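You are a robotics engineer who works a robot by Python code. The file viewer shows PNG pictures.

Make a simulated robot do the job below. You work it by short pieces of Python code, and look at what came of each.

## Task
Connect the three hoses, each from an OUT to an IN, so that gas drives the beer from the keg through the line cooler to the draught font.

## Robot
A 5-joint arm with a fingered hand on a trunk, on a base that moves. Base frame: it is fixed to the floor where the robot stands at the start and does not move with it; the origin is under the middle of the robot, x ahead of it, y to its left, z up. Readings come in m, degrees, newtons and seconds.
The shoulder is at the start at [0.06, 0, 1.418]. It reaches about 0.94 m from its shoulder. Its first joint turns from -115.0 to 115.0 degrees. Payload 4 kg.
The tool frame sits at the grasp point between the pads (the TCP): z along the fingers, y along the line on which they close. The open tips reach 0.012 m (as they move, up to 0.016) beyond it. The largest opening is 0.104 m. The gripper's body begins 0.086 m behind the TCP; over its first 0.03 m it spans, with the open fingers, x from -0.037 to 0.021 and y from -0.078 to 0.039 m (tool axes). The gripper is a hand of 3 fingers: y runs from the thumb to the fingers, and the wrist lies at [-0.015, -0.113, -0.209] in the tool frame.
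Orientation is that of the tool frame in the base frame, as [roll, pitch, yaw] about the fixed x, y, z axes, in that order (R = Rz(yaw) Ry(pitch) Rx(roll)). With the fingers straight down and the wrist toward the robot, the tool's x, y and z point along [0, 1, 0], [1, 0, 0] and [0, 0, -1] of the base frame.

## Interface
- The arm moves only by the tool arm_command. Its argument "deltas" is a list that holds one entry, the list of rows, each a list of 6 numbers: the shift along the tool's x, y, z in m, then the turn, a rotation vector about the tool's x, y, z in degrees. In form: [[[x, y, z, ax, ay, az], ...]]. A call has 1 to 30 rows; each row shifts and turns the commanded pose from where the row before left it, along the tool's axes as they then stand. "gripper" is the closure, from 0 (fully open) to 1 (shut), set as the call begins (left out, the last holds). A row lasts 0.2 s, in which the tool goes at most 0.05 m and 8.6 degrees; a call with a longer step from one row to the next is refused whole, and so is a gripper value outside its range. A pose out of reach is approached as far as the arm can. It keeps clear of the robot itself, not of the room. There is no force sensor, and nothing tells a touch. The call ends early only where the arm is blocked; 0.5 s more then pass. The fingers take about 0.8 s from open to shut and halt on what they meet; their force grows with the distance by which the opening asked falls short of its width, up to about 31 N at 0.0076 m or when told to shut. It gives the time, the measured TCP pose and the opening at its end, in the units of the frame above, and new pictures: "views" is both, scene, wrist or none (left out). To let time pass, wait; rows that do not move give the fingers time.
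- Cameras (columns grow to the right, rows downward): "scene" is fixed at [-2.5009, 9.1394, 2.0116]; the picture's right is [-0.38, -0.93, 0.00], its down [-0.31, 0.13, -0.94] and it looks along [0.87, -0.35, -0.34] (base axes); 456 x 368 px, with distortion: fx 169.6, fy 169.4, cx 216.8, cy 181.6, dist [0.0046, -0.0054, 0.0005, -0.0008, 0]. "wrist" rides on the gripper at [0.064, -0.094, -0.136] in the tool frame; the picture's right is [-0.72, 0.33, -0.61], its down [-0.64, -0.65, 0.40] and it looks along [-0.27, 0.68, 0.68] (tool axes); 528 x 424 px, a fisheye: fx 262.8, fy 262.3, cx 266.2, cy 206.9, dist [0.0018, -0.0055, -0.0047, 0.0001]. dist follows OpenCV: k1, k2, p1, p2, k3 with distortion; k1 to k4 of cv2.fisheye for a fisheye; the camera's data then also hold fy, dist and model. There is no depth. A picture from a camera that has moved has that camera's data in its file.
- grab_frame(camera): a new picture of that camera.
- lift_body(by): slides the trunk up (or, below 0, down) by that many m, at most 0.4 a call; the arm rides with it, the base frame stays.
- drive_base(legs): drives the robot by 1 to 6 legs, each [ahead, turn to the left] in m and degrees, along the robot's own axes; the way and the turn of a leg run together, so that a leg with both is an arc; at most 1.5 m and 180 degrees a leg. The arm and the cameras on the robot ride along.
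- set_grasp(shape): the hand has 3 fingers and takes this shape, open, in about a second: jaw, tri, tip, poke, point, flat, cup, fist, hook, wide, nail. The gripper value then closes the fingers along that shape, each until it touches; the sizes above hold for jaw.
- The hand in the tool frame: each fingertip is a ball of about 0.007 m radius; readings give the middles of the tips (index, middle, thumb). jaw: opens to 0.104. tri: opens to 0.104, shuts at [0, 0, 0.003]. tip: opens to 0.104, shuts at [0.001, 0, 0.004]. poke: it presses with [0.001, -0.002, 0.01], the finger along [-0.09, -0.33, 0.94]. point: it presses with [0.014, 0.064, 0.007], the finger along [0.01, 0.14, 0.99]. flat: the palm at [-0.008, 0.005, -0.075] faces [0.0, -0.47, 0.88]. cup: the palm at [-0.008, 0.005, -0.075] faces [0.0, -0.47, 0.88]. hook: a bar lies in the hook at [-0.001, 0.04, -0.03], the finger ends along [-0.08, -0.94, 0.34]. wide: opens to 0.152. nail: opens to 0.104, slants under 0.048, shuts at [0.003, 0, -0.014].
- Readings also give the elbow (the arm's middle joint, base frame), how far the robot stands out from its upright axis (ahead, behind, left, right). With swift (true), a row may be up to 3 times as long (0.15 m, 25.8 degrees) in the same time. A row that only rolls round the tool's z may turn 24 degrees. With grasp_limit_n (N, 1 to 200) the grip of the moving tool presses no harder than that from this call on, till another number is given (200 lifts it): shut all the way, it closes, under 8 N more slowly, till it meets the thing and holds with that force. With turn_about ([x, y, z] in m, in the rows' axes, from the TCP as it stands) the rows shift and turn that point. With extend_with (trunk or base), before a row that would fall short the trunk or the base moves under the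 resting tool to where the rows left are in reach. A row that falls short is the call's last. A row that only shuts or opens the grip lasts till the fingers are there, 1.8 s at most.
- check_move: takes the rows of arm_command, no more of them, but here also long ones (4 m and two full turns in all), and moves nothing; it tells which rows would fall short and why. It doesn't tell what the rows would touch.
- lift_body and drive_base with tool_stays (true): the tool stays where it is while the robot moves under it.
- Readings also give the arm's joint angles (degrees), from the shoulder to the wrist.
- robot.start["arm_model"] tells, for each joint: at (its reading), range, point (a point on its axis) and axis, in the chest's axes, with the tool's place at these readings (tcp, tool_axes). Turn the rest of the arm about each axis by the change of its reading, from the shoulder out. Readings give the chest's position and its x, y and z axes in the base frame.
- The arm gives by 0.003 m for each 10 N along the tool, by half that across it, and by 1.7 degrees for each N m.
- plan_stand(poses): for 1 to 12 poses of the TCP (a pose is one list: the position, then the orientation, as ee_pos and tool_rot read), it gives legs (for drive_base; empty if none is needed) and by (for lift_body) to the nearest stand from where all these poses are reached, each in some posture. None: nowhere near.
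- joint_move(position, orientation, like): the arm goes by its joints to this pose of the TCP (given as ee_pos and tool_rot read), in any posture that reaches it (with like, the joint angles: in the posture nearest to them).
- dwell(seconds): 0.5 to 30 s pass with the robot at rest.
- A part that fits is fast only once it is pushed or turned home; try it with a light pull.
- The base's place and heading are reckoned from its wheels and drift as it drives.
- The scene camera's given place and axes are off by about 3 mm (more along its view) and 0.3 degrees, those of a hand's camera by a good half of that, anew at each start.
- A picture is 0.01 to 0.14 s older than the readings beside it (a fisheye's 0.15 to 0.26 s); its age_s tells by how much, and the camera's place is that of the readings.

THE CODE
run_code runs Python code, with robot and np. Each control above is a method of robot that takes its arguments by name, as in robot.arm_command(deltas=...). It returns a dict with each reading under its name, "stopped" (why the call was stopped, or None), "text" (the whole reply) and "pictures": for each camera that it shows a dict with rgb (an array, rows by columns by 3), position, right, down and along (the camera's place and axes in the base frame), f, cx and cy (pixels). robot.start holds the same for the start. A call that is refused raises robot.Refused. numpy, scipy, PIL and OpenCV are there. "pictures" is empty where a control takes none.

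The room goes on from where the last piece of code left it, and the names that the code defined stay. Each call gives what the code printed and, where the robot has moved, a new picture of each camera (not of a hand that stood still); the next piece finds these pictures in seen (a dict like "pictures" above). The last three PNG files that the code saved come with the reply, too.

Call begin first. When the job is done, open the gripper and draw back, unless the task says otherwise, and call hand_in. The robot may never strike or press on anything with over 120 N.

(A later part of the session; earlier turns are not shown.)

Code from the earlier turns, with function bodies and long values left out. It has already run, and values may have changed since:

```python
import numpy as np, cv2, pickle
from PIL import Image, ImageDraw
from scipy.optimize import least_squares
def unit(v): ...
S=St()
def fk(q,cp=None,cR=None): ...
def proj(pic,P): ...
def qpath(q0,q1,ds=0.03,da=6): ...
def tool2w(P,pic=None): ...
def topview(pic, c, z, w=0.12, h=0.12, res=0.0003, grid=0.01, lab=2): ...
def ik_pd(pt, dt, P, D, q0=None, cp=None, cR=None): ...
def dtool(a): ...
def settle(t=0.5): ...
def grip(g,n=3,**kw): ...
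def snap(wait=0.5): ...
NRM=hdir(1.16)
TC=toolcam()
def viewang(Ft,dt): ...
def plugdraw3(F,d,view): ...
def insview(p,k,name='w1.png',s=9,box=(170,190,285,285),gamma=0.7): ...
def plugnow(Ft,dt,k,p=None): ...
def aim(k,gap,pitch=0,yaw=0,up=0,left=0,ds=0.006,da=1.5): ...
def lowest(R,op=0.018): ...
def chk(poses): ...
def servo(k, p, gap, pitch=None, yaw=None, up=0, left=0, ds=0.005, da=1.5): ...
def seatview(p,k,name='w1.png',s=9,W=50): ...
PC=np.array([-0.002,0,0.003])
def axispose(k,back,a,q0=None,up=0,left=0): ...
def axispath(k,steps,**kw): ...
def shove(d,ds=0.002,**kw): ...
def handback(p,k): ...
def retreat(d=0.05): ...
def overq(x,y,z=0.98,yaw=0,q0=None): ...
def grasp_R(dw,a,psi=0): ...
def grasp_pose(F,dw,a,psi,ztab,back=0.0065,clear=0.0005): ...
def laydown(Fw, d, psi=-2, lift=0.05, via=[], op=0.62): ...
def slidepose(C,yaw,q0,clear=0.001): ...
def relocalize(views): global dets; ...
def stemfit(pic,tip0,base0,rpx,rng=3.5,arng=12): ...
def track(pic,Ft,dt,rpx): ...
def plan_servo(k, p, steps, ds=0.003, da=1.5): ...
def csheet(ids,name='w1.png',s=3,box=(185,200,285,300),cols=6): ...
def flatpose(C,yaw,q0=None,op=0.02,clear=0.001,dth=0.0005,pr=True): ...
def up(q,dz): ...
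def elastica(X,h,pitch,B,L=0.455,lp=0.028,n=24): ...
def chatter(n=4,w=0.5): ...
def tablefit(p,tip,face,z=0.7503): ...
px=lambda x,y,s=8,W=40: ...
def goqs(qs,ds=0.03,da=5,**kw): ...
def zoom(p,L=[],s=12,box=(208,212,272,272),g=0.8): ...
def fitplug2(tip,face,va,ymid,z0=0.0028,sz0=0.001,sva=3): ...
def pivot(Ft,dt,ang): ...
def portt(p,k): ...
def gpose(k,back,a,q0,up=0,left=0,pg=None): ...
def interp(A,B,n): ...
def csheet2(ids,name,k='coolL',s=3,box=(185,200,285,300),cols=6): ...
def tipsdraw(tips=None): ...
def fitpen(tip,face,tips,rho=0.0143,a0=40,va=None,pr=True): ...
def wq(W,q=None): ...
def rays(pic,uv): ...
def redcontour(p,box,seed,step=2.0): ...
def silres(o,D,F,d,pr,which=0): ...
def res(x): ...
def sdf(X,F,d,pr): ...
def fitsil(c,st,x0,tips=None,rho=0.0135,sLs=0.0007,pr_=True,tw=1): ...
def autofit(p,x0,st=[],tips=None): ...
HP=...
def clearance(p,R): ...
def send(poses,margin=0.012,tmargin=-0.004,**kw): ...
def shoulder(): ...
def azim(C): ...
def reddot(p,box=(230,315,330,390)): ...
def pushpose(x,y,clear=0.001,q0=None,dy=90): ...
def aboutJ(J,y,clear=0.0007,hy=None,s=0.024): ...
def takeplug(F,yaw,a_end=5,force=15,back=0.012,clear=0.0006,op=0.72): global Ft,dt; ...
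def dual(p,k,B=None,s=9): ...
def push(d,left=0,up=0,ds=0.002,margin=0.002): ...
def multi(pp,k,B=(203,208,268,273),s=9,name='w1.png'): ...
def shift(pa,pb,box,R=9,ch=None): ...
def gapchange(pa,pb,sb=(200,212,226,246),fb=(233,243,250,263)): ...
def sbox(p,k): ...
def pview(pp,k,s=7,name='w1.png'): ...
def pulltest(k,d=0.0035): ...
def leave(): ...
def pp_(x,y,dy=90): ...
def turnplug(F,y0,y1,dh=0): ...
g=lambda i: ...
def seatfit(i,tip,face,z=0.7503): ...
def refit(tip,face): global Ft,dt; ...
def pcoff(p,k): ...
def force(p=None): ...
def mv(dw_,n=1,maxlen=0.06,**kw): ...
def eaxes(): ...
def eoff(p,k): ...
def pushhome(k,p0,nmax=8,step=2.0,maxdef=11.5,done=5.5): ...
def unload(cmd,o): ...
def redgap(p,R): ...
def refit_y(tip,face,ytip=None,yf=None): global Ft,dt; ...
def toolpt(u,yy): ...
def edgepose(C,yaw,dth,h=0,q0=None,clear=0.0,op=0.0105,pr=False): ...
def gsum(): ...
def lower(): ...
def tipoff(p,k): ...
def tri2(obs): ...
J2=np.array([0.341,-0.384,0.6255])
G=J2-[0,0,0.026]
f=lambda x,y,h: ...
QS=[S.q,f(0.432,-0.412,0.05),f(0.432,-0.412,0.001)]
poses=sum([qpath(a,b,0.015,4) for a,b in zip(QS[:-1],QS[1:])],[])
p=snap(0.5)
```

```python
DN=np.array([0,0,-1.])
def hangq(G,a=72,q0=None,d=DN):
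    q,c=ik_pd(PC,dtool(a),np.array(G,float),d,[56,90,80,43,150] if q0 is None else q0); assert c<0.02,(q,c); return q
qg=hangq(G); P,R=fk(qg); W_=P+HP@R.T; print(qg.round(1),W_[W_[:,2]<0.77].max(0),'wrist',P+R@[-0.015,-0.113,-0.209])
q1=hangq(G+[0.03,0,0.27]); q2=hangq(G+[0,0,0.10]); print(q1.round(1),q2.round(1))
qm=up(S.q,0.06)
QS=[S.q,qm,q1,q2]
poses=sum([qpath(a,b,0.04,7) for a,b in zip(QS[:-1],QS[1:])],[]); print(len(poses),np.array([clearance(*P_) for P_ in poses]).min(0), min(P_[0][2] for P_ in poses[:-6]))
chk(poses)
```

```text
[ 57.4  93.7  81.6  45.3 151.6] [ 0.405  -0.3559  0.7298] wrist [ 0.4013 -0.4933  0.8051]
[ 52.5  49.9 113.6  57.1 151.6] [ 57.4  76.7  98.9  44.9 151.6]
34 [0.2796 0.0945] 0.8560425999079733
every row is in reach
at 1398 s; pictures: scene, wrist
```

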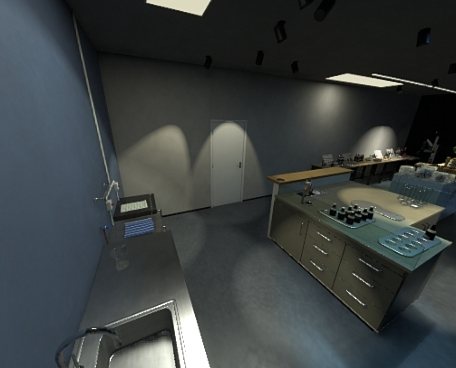

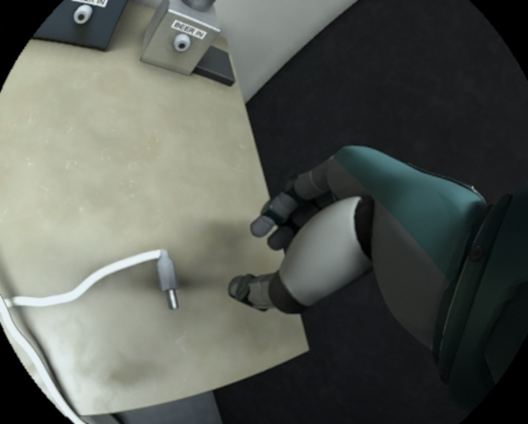

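```python
send(poses); grip(0.6,2); pA=snap(0.8)
q3=hangq(G+[-0.025,-0.025,0.075],q0=S.q); goqs([S.q,q3],ds=0.015); pB=snap(0.8)
Bx=(150,220,290,340)
Image.fromarray(np.hstack([zoom(x,[],6,Bx,0.6) for x in (pA,pB)])).save('w1.png'); print(proj(pA,J2),proj(pB,J2))
```

```text
err mm [ 1.4 -0.8  0.1] deg [-0.09 -0.29  0.43]
opening 0.0391 [ 0.006   0.0278  0.0039 -0.011   0.0283  0.0044 -0.0006 -0.0294  0.0034]
pic 414
  err mm [-0.6 -1.2 -1.5] deg [-0.06 -0.07  0.07]
pic 415
[191.9955 260.7658] [234.217  288.2582]
at 1409 s; pictures: scene, wrist, w1.png
```

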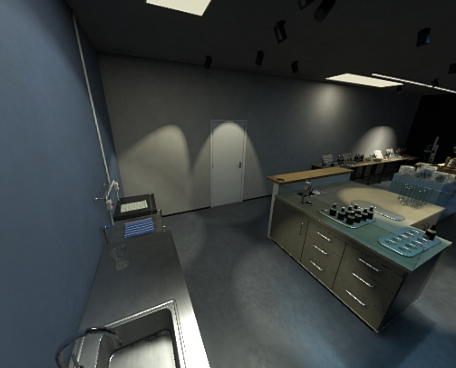

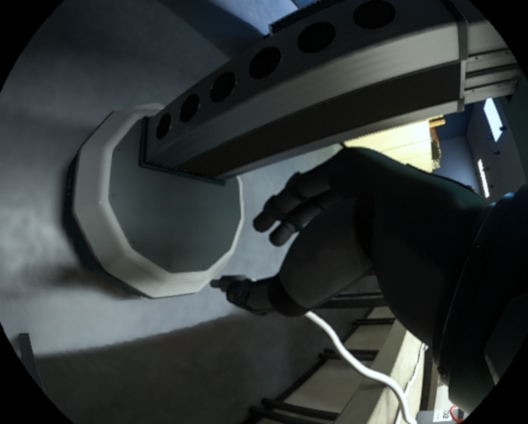

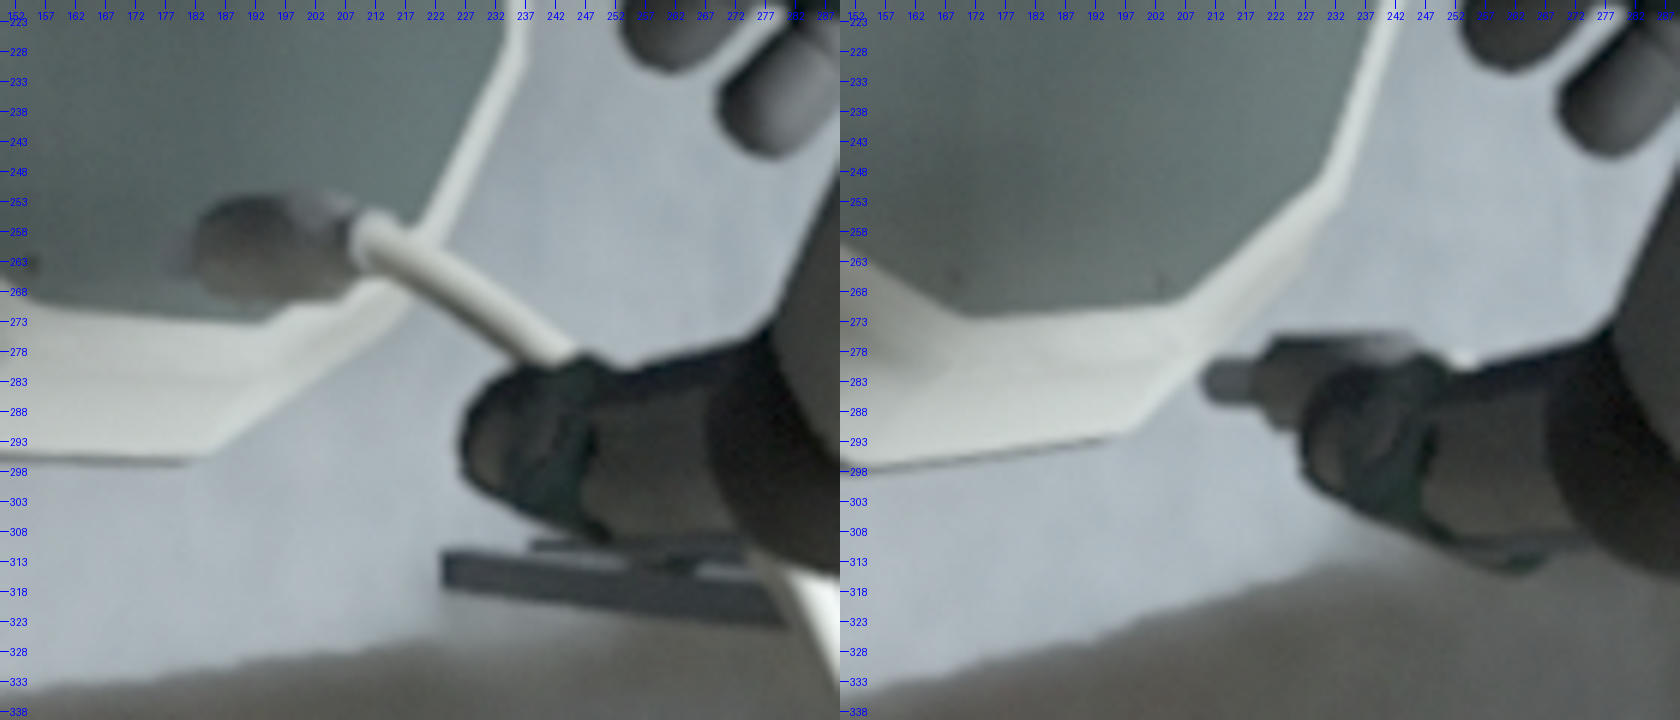

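```python
print(tri2([(pA,(211,259.5)),(pB,(254,283))])); print(tri2([(pA,(178,261.5)),(pB,(211,283))]))
q3=hangq(G+[0.012,-0.03,0.075],q0=S.q); goqs([S.q,q3],ds=0.015); pC=snap(1.0); pD=snap(0.5)
Image.fromarray(np.hstack([zoom(x,[],7,(170,210,290,310),0.6) for x in (pC,pD)])).save('w1.png')
```

```text
(array([ 0.3387, -0.3702,  0.6363]), [array([ 0.7, -0.5]), array([-0.6,  0.6])])
(array([ 0.3389, -0.364 ,  0.5734]), [array([-0.4,  0.3]), array([ 0.4, -0.3])])
  err mm [ 0.2 -1.3  0.1] deg [ 0.    0.   -0.13]
pic 416
pic 417
at 1413 s; pictures: scene, wrist, w1.png
```

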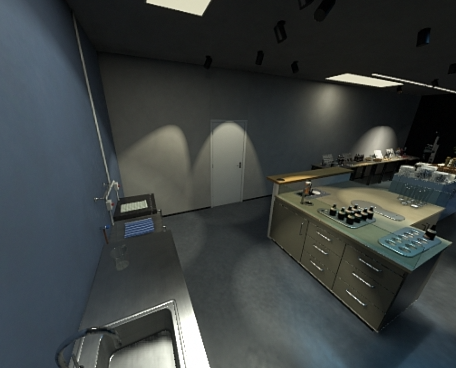

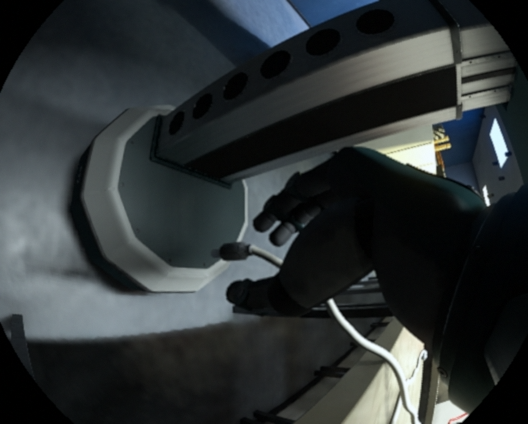

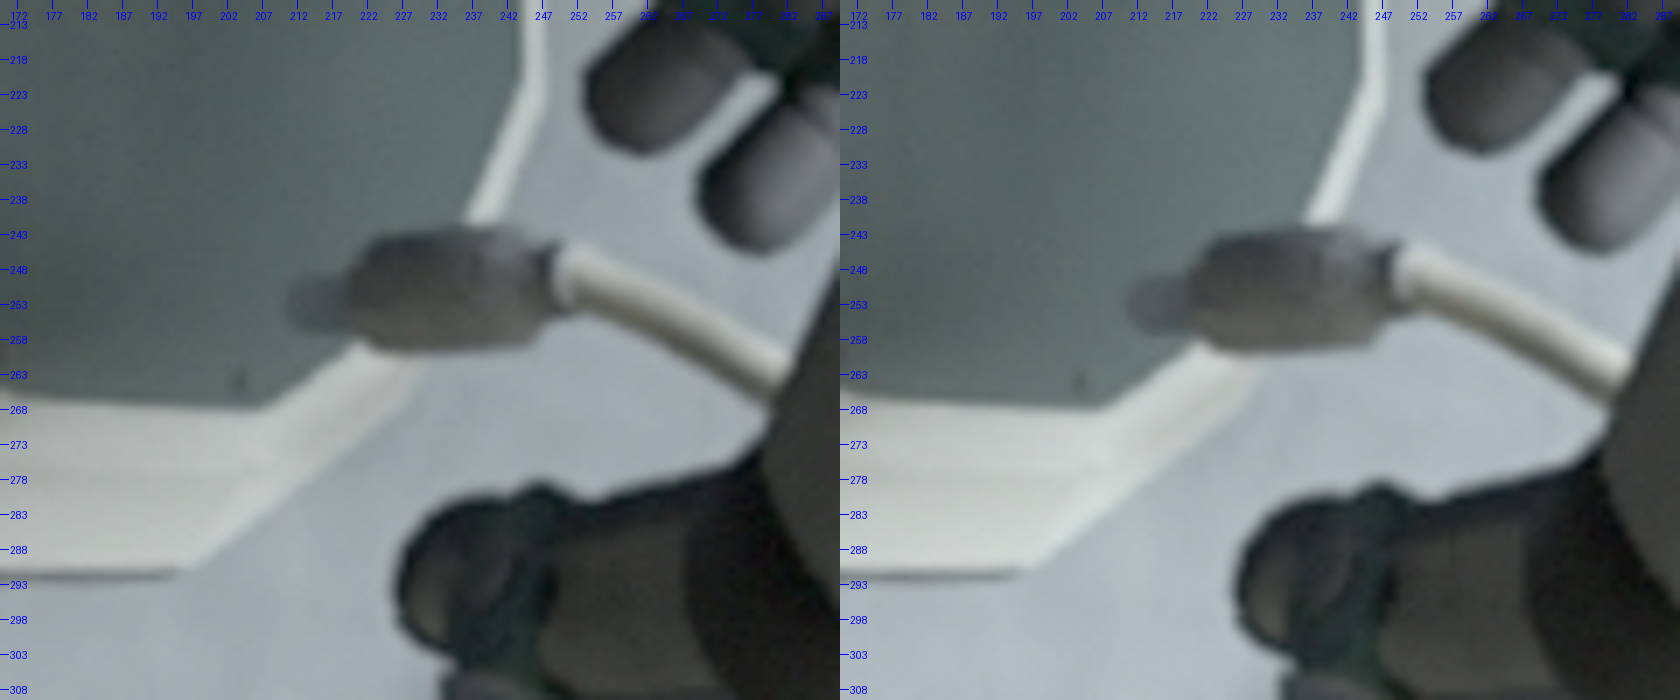

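```python
Jw,e1=tri2([(pA,(211,259.5)),(pC,(251.5,249.5))]); Tw,e2=tri2([(pA,(180.5,261.5)),(pB,(212.2,283)),(pC,(213.5,253))]); print(Jw,e1,Tw,e2,np.linalg.norm(Jw-Tw),unit(Tw-Jw))
Tw2,e2=tri2([(pB,(212.2,283)),(pC,(213.5,253))]); print(Tw2,e2)
def wdraw(p,F,d): return plugdraw3((F-p['tp'])@p['tR'],d@p['tR'],TC['position'])
Fw=np.array([Tw2[0],Tw2[1],Tw2[2]+0.018])
Image.fromarray(np.hstack([zoom(x,wdraw(x,Fw,DN),6,B_,0.6) for x,B_ in ((pA,(160,220,250,300)),(pB,(190,240,280,320)),(pC,(190,210,280,290)))])).save('w1.png')
```

```text
[ 0.339  -0.3611  0.6253] [array([0.1, 1. ]), array([-0.2, -0.9])] [ 0.339  -0.3586  0.5693] [array([-1. ,  0.9]), array([ 0.3, -0.8]), array([ 0.6, -0.1])] 0.05603930312699069 [ 0.0004  0.0444 -0.999 ]
[ 0.3395 -0.3618  0.572 ] [array([-0.1, -0. ]), array([0.1, 0. ])]
at 1413 s; pictures: w1.png
```

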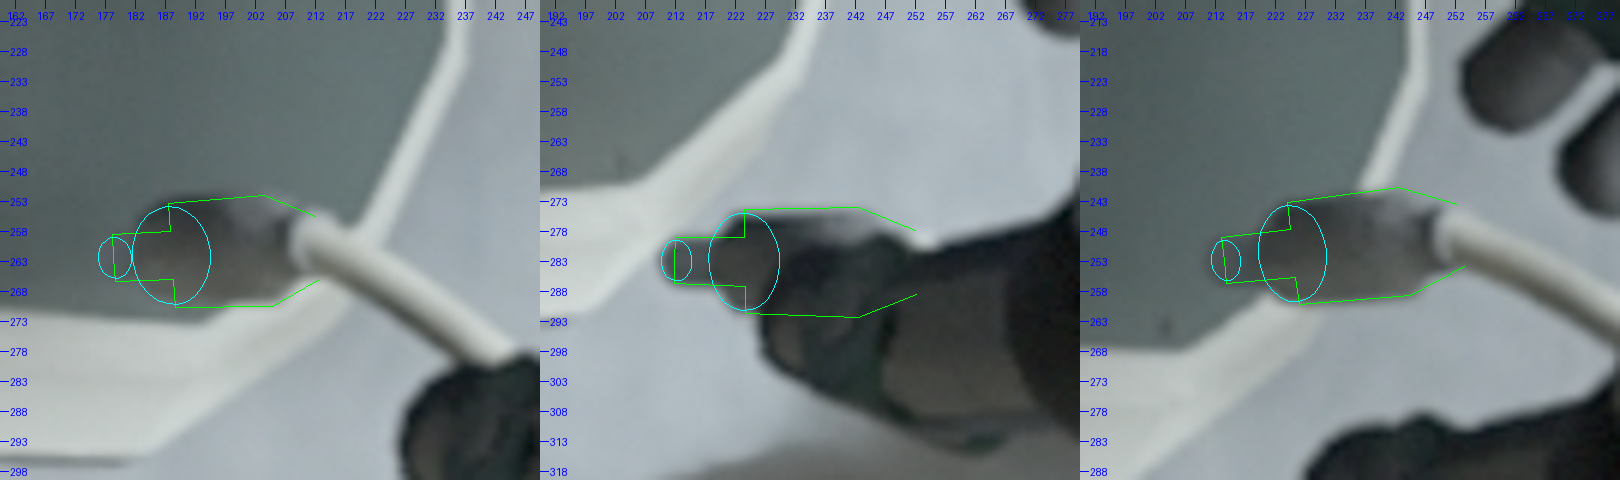

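```python
Fw=np.array([0.3393,-0.3612,0.5893]); G=Fw+[0,0,0.0125]
qg=hangq(G,q0=S.q); P,R=fk(qg); G2=G+R[:,1]*0.0015; qg=hangq(G2,q0=S.q)
QS=[S.q,hangq(G2+[0,0,0.055],q0=S.q),qg]
poses=sum([qpath(a,b,0.01,4) for a,b in zip(QS[:-1],QS[1:])],[])
if chk(poses):
    send(poses,gripper=0.66); settle(); pE=snap(0.8); print(S.p+S.R@PC-G2)
    B7=(195,215,295,295); Image.fromarray(np.hstack([zoom(pE,[],8,B7,0.55),zoom(pE,wdraw(pE,Fw,DN),8,B7,0.55)])).save('w1.png')
```

```text
every row is in reach
  err mm [-0.7 -0.3  0.7] deg [ 0.05  0.08 -0.07]
pic 418
[-0.0007  0.      0.0009]
at 1417 s; pictures: scene, wrist, w1.png
```

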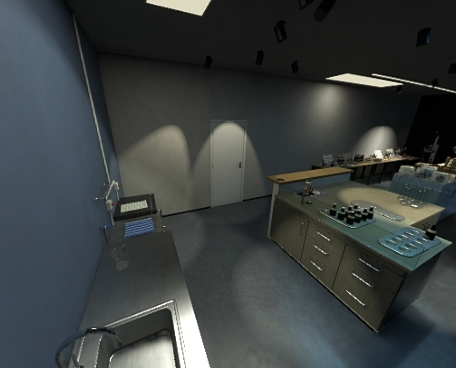

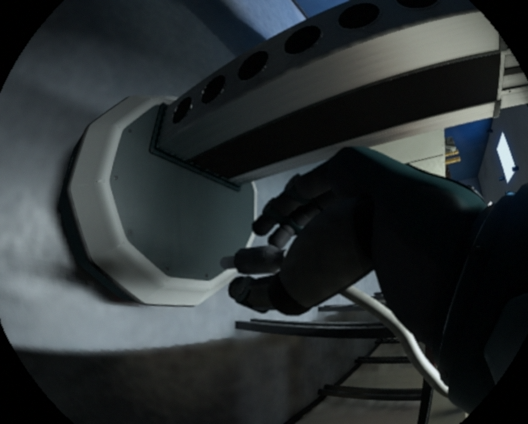

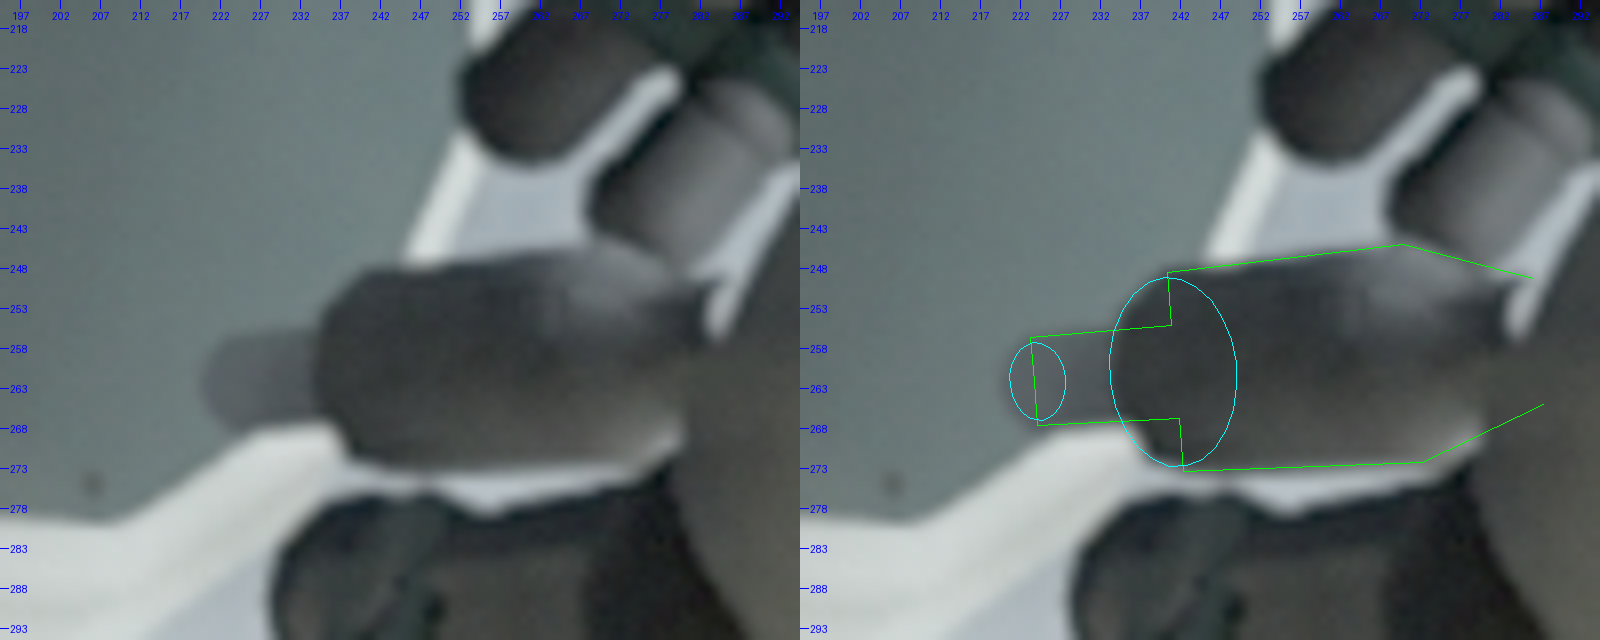

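```python
Ft=(Fw-pE['tp'])@pE['tR']; dt=DN@pE['tR']; print(Ft,dt)
grip(1,6,grasp_limit_n=3); p1=snap(0); grip(1,4,grasp_limit_n=15); p2=snap(0); p3=snap(3.0); print(np.array(S.r['fingertips']).ravel(),shift(p2,p3,(215,245,245,275),5))
B8=(205,230,280,295); Image.fromarray(np.hstack([zoom(x,plugdraw3(Ft,dt,TC['position']),7,B8,0.5) for x in (p1,p2,p3)])).save('w1.png')
```

```text
[ 0.0023 -0.0013  0.0154] [0.3079 0.0008 0.9514]
opening 0.01 [ 0.0059  0.0119  0.0042 -0.0109  0.0083  0.0037 -0.0003 -0.0179  0.003 ]
pic 419
opening 0.0097 [ 0.0067  0.011   0.0043 -0.0108  0.0069  0.002  -0.0002 -0.0157  0.0035]
pic 420
pic 421
[ 0.0052  0.011   0.0041 -0.0112  0.0077  0.0044 -0.0002 -0.0157  0.0035] (array([0.25, 0.75]), np.float32(0.9877403))
at 1423 s; pictures: scene, wrist, w1.png
```

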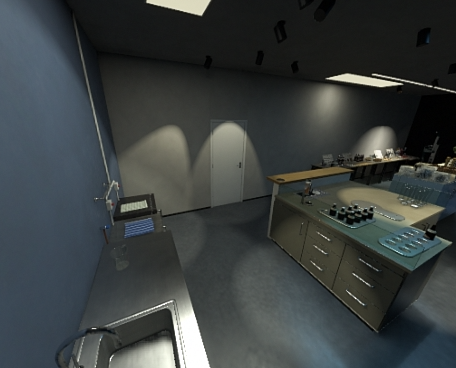

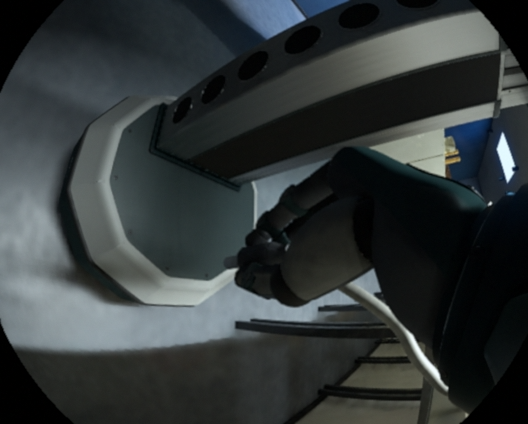

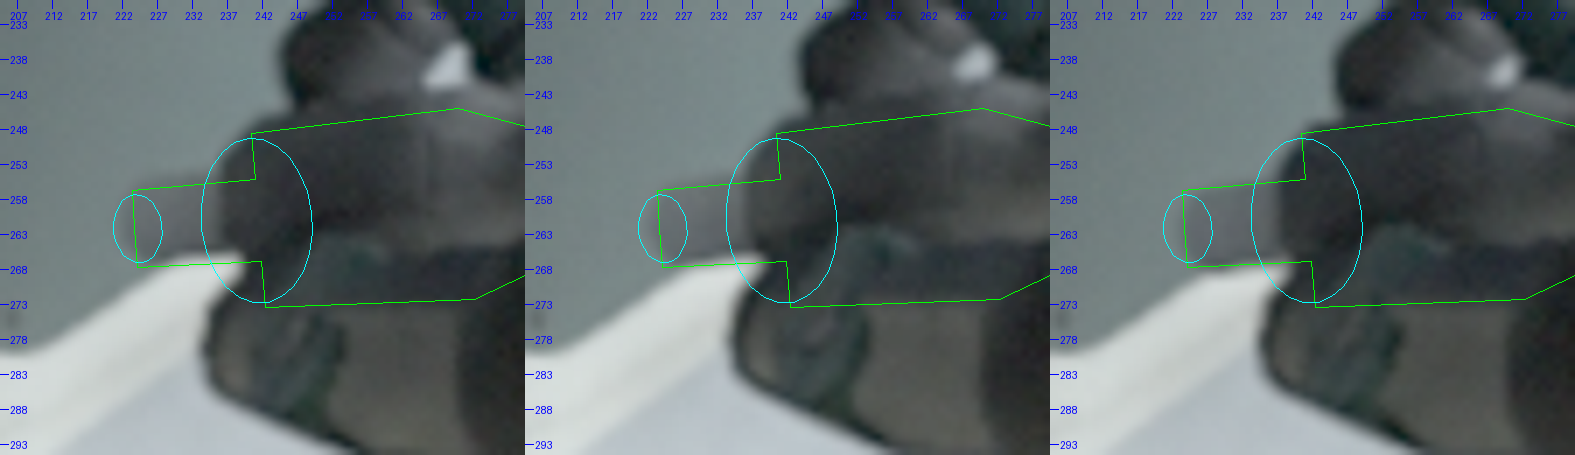

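```python
K='font'; Ft=Ft-dt*0.002
W=[((0.342,-0.362,0.70),0,-90),((0.37,-0.38,0.815),0,-90),((0.48,-0.46,0.83),0,-88),((0.60,-0.50,0.83),0,-75),((0.70,-0.49,0.825),0,-50),((0.765,-0.46,0.815),0,-22),((0.81,-0.443,0.802),0.9,0)]
QS=wq(W); print(np.round(QS,1))
segs=[qpath(a,b,0.02,4.5) for a,b in zip(QS[:-1],QS[1:])]; print([len(s_) for s_ in segs],[np.round(np.array([clearance(*P_) for P_ in s_]).min(0),3) for s_ in segs])
for q in QS: P,R=fk(q); print(R[:,0].round(2),R[:,1].round(2),(P+R@[-0.015,-0.113,-0.209]).round(2))
chk(sum(segs[:3],[]))
```

```text
[[ 55.2  92.5  86.4  41.7 151.7]
 [ 54.7  74.3 104.2  42.  151.7]
 [ 52.2  56.5 111.3  52.7 151.7]
 [ 47.1  64.   83.7  71.4 149.4]
 [ 41.6  71.8  62.   74.5 136.1]
 [ 35.9  65.8  74.5  40.3 115.5]
 [ 30.9  66.2  92.5 -13.9 103.1]
 [ 27.7  80.2  86.7 -47.7 102.6]]
[6, 7, 8, 7, 9, 9, 6] [array([0.48, 1.  ]), array([0.451, 0.16 ]), array([0.341, 0.08 ]), array([0.225, 0.084]), array([0.157, 0.07 ]), array([0.122, 0.05 ]), array([0.081, 0.036])]
[-0.53 -0.79 -0.31] [-0.83  0.56  0.  ] [ 0.4  -0.47  0.81]
[-0.52 -0.8  -0.31] [-0.84  0.55 -0.  ] [ 0.41 -0.47  0.92]
[-0.49 -0.82 -0.31] [-0.86  0.51 -0.  ] [ 0.44 -0.48  1.03]
[-0.37 -0.87 -0.32] [-0.91  0.4  -0.03] [ 0.55 -0.55  1.05]
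[-0.03 -0.94 -0.33] [-0.96  0.12 -0.26] [ 0.64 -0.57  1.07]
[ 0.47 -0.88 -0.01] [-0.71 -0.37 -0.6 ] [ 0.65 -0.5   1.07]
[ 0.56 -0.61  0.56] [-0.24 -0.77 -0.6 ] [ 0.61 -0.41  1.  ]
[ 0.31 -0.42  0.85] [ 0.01 -0.9  -0.45] [ 0.59 -0.37  0.9 ]
every row is in reach
at 1423 s; pictures: scene, wrist
```

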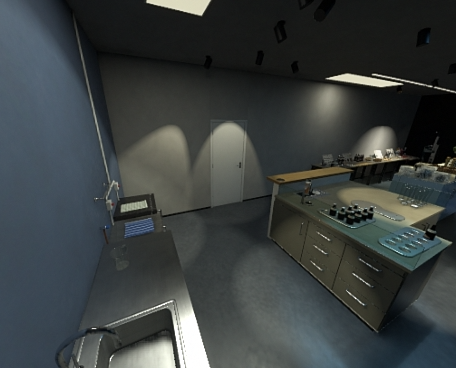

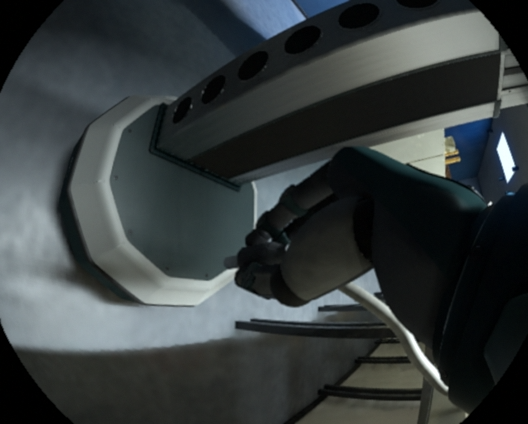

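```python
send(sum(segs[:2],[])); p1=snap(0); print(np.array(S.r['fingertips']).ravel())
if gsum()[0]>20:
    goqs([S.q,QS[3]],ds=0.02,da=4.5); p2=snap(0.5); print(np.array(S.r['fingertips']).ravel())
Image.fromarray(np.hstack([zoom(x,plugdraw3(Ft,dt,TC['position']),10,B8,0.6) for x in (p1,p2)])).save('w1.png')
```

```text
err mm [ 0.2 -1.3 -1.1] deg [-0.05 -0.03 -0.09]
pic 422
[ 0.0054  0.011   0.0041 -0.0112  0.0077  0.0044 -0.0002 -0.0157  0.0035]
  err mm [ 0.5  1.8 -0.4] deg [-0.21  0.07  0.04]
pic 423
[ 0.0069  0.0106  0.0051 -0.0118  0.0073  0.0051  0.0003 -0.0158  0.0028]
at 1429 s; pictures: scene, wrist, w1.png
```

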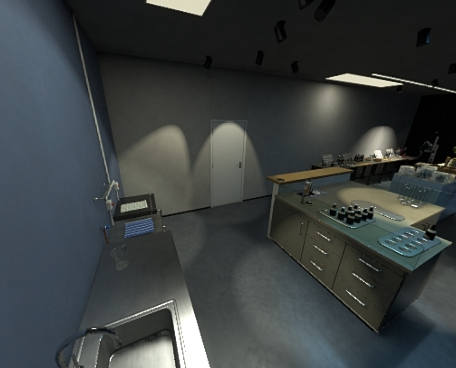

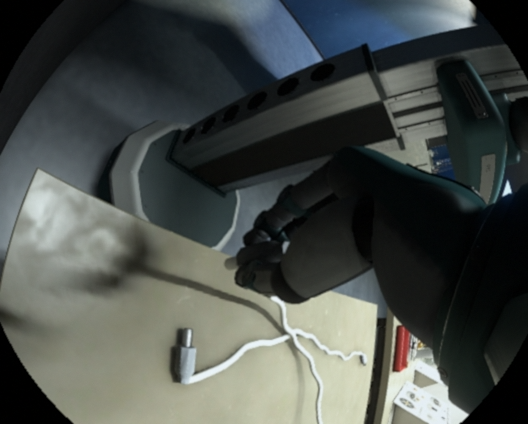

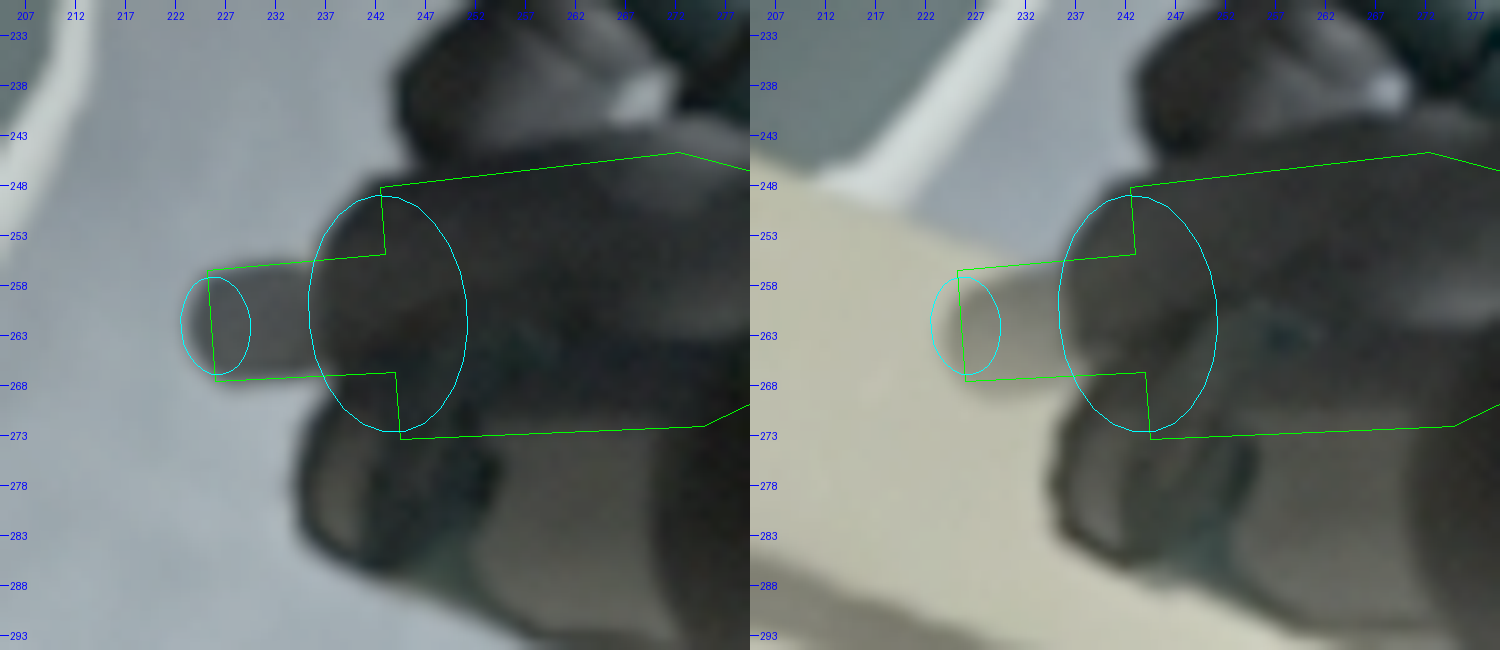

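```python
goqs([S.q,QS[4],QS[5]],ds=0.02,da=4.5); p1=snap(0); print(np.array(S.r['fingertips']).ravel())
if gsum()[0]>20:
    goqs([S.q,QS[6],QS[7]],ds=0.02,da=4.5); p2=snap(0.5); print(np.array(S.r['fingertips']).ravel())
Image.fromarray(np.hstack([zoom(x,plugdraw3(Ft,dt,TC['position']),10,B8,0.6) for x in (p1,p2)])).save('w1.png'); Image.fromarray(p1['rgb']).save('w2.png')
```

```text
err mm [ 0.9 -0.5  0.7] deg [0.23 0.27 0.16]
pic 424
[ 0.0069  0.0106  0.0051 -0.0118  0.0073  0.0051  0.0003 -0.0158  0.0028]
  err mm [-0.9  0.7 -0.6] deg [ 0.06 -0.04 -0.01]
pic 425
[ 0.0063  0.0101  0.0043 -0.012   0.0058  0.0059 -0.0011 -0.0148  0.0023]
at 1436 s; pictures: scene, wrist, w1.png, w2.png
```

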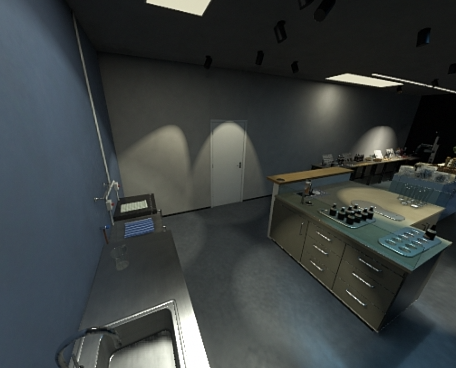

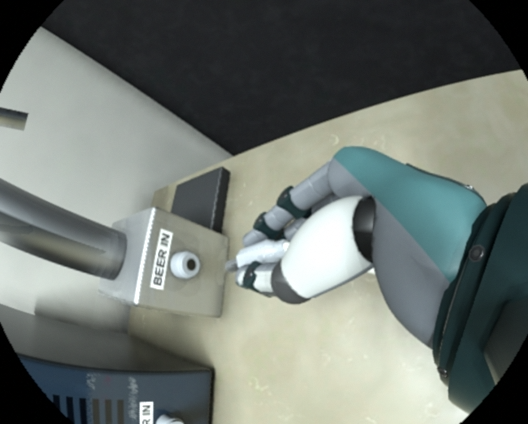

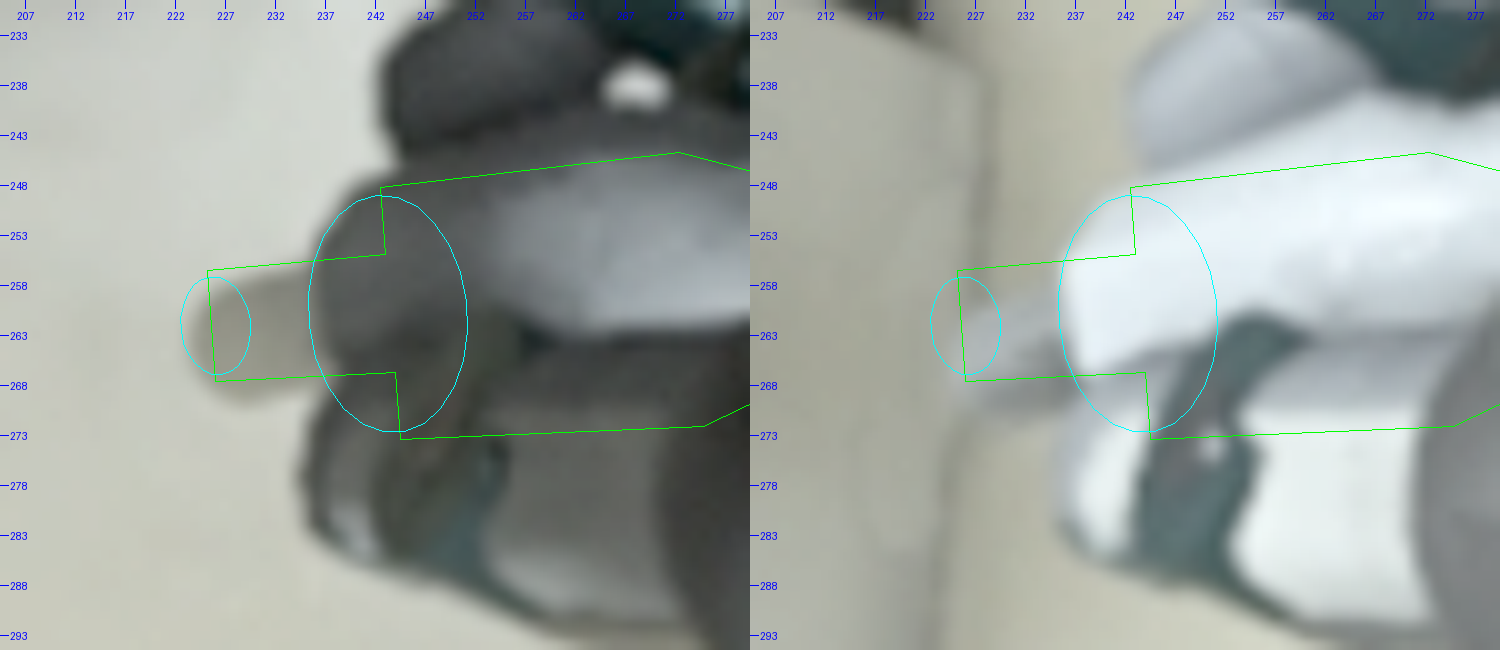

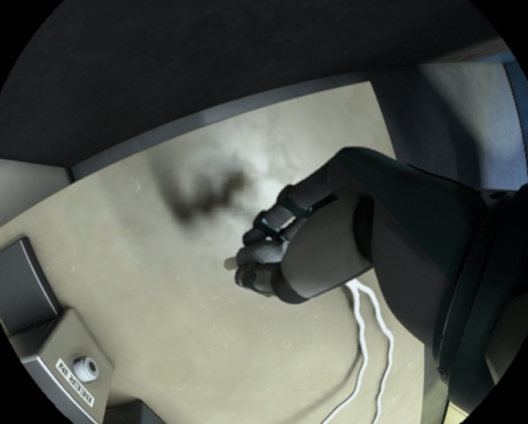

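```python
p=snap(0); print(shift(p2,p,(222,240,290,275),4))
B9=(212,226,302,286); Image.fromarray(zoom(p,[],16,B9,1.0)).save('w1.png')
ft=np.array(S.r['fingertips']); print(ft,[proj(TC,x).round(1) for x in ft])
```

```text
pic 426
(array([0., 0.]), np.float32(0.99982494))
[[ 0.0063  0.0101  0.0043]
 [-0.012   0.0058  0.0059]
 [-0.0011 -0.0148  0.0023]] [array([252. , 241.3]), array([267.4, 261.6]), array([248.4, 275.1])]
at 1436 s; pictures: w1.png
```

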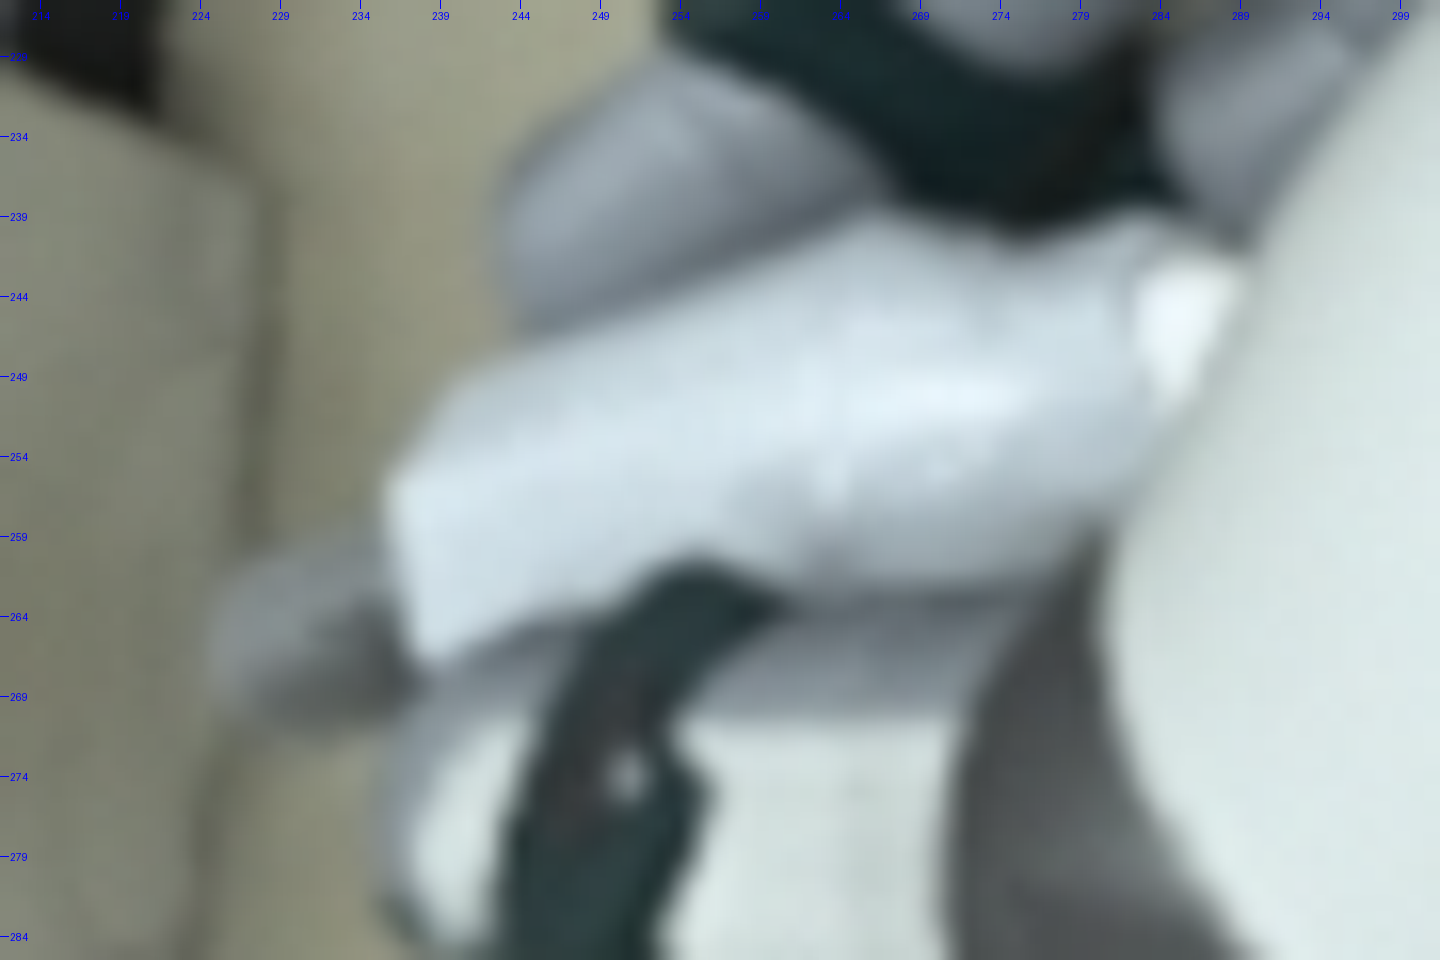

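```python
def axfit(tip,joint,ft,sil=None,L=0.0348,rho=None):
    def unpack(x): return x[:3]/1000,unit(np.array([x[3],x[4],1.0]))
    def res(x):
        F,d=unpack(x); r=list((proj(TC,F+0.0175*d)-tip)/0.6)+list((proj(TC,F-L*d)-joint)/1.0)
        v=ft-F; dist=np.linalg.norm(v-np.outer(v@d,d),axis=1)*1000
        r+=list((dist-x[5])/0.8)+[(x[5]-13.6)/1.0]
        return np.array(r)
    s=least_squares(res,np.r_[Ft*1000,dt[0]/dt[2],dt[1]/dt[2],13.6]); F,d=unpack(s.x); C=np.linalg.inv(s.jac.T@s.jac)
    print('F',(F*1000).round(1),'d',d.round(3),'tip',((F+0.018*d)*1000).round(1),'rho',s.x[5].round(1),'res',s.fun.round(1),'sd',np.sqrt(np.diag(C)).round(2)); return F,d
ftm=np.array([[0.0066,0.0103,0.0046],[-0.0119,0.0063,0.0055],[-0.0006,-0.0151,0.0025]])
F_,d_=axfit(np.array([228.7,266.0]),np.array([286,247.]),ftm)
Image.fromarray(zoom(p,plugdraw3(F_,d_,TC['position']),16,B9,1.0)).save('w1.png')
```

```text
F [ 1.5 -2.  10.5] d [ 0.181 -0.124  0.976] tip [ 4.7 -4.2 28.1] rho 13.8 res [ 0.1  0.4  0.2  0.4 -0.8  0.6  0.3  0.2] sd [0.42 0.45 0.8  0.02 0.02 0.43]
at 1436 s; pictures: w1.png
```

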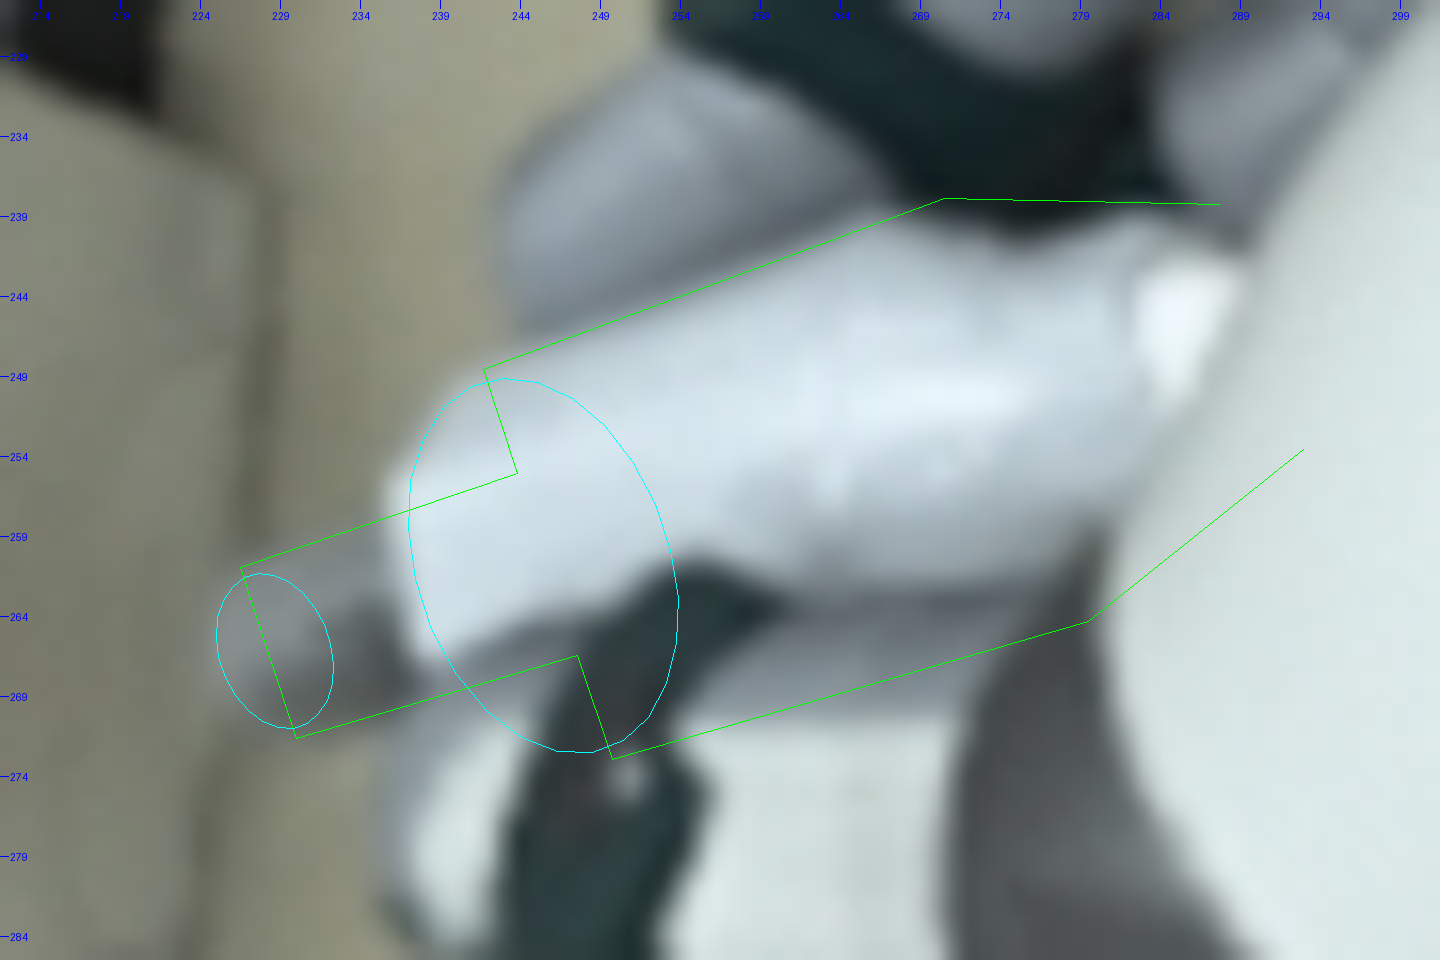

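```python
Ft,dt=F_+d_*0.0005,d_
poses=plan_servo(K,p,[(0.025,0,0,0,0.0),(0.010,0,0,0,0.0)],ds=0.008,da=3); cl=np.array([clearance(*P_) for P_ in poses]); print(len(poses),cl.min(0),poses[-1][1].round(2))
if chk(poses):
    send(poses,margin=0.005); pa=snap(0.5); print(tipoff(pa,K),np.array(S.r['fingertips']).ravel()); B10=(195,232,275,292); dual(pa,K,B=B10,s=10)
```

```text
7 [0.0416 0.0226] [[ 0.19 -0.11  0.97]
 [-0.74 -0.67  0.07]
 [ 0.64 -0.74 -0.21]]
every row is in reach
  err mm [ 1.1  0.  -0.8] deg [-0.04 -0.12  0.08]
pic 427
gap 9.0 left 0.7 up -0.3 [ 0.0063  0.0101  0.0043 -0.012   0.0058  0.0059 -0.0011 -0.0148  0.0023]
[227.8439 266.4972] [245.2261 260.9873] -40.859782224519
at 1439 s; pictures: scene, wrist, w1.png
```

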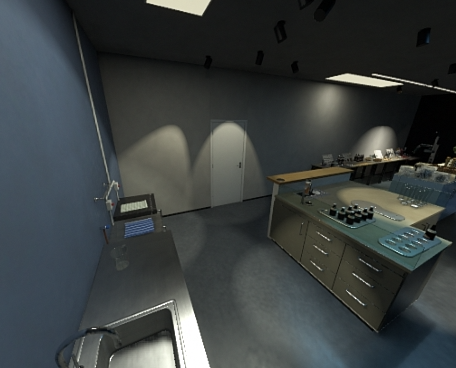

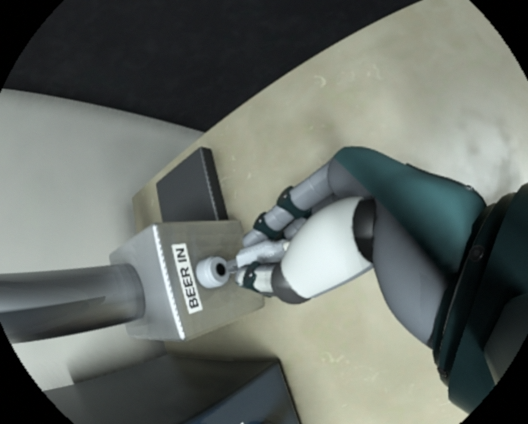

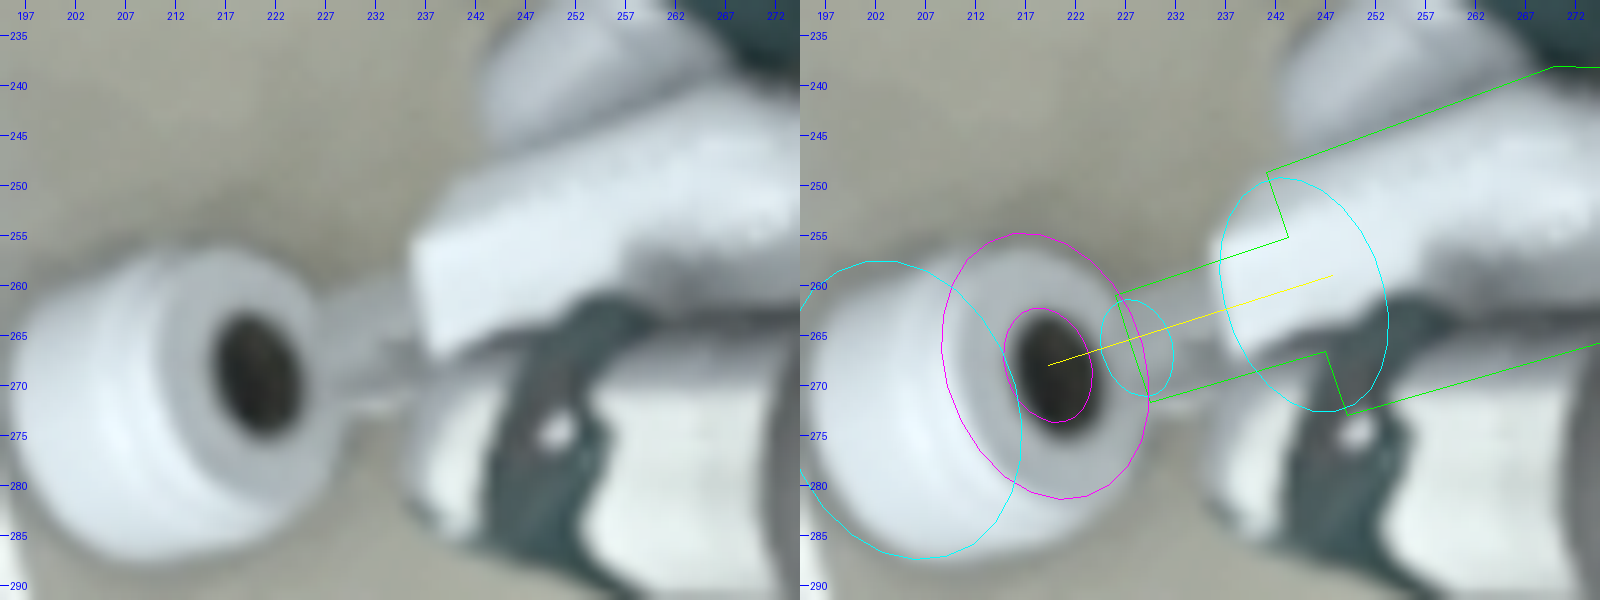

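```python
mv(NRM*0.007,2); pb=snap(0.5); mv(NRM*0.005,3); pc=snap(0.5); print(tipoff(pb,K),'|',tipoff(pc,K),np.array(S.r['fingertips']).ravel())
print('socket',shift(pb,pc,(204,256,218,284),8),'plug',shift(pb,pc,(240,244,270,260),4))
Image.fromarray(np.hstack([zoom(x,[],10,B10,0.8) for x in (pb,pc)])).save('w1.png')
```

```text
pic 428
pic 429
gap 2.3 left 0.3 up -0.3 | gap 2.5 left 0.1 up -0.5 [ 0.0069  0.0086  0.0041 -0.0111  0.0072  0.0044 -0.0035 -0.0146  0.0034]
socket (array([-0.25,  0.5 ]), np.float32(0.9981021)) plug (array([0.5, 1. ]), np.float32(0.9857216))
at 1442 s; pictures: scene, wrist, w1.png
```

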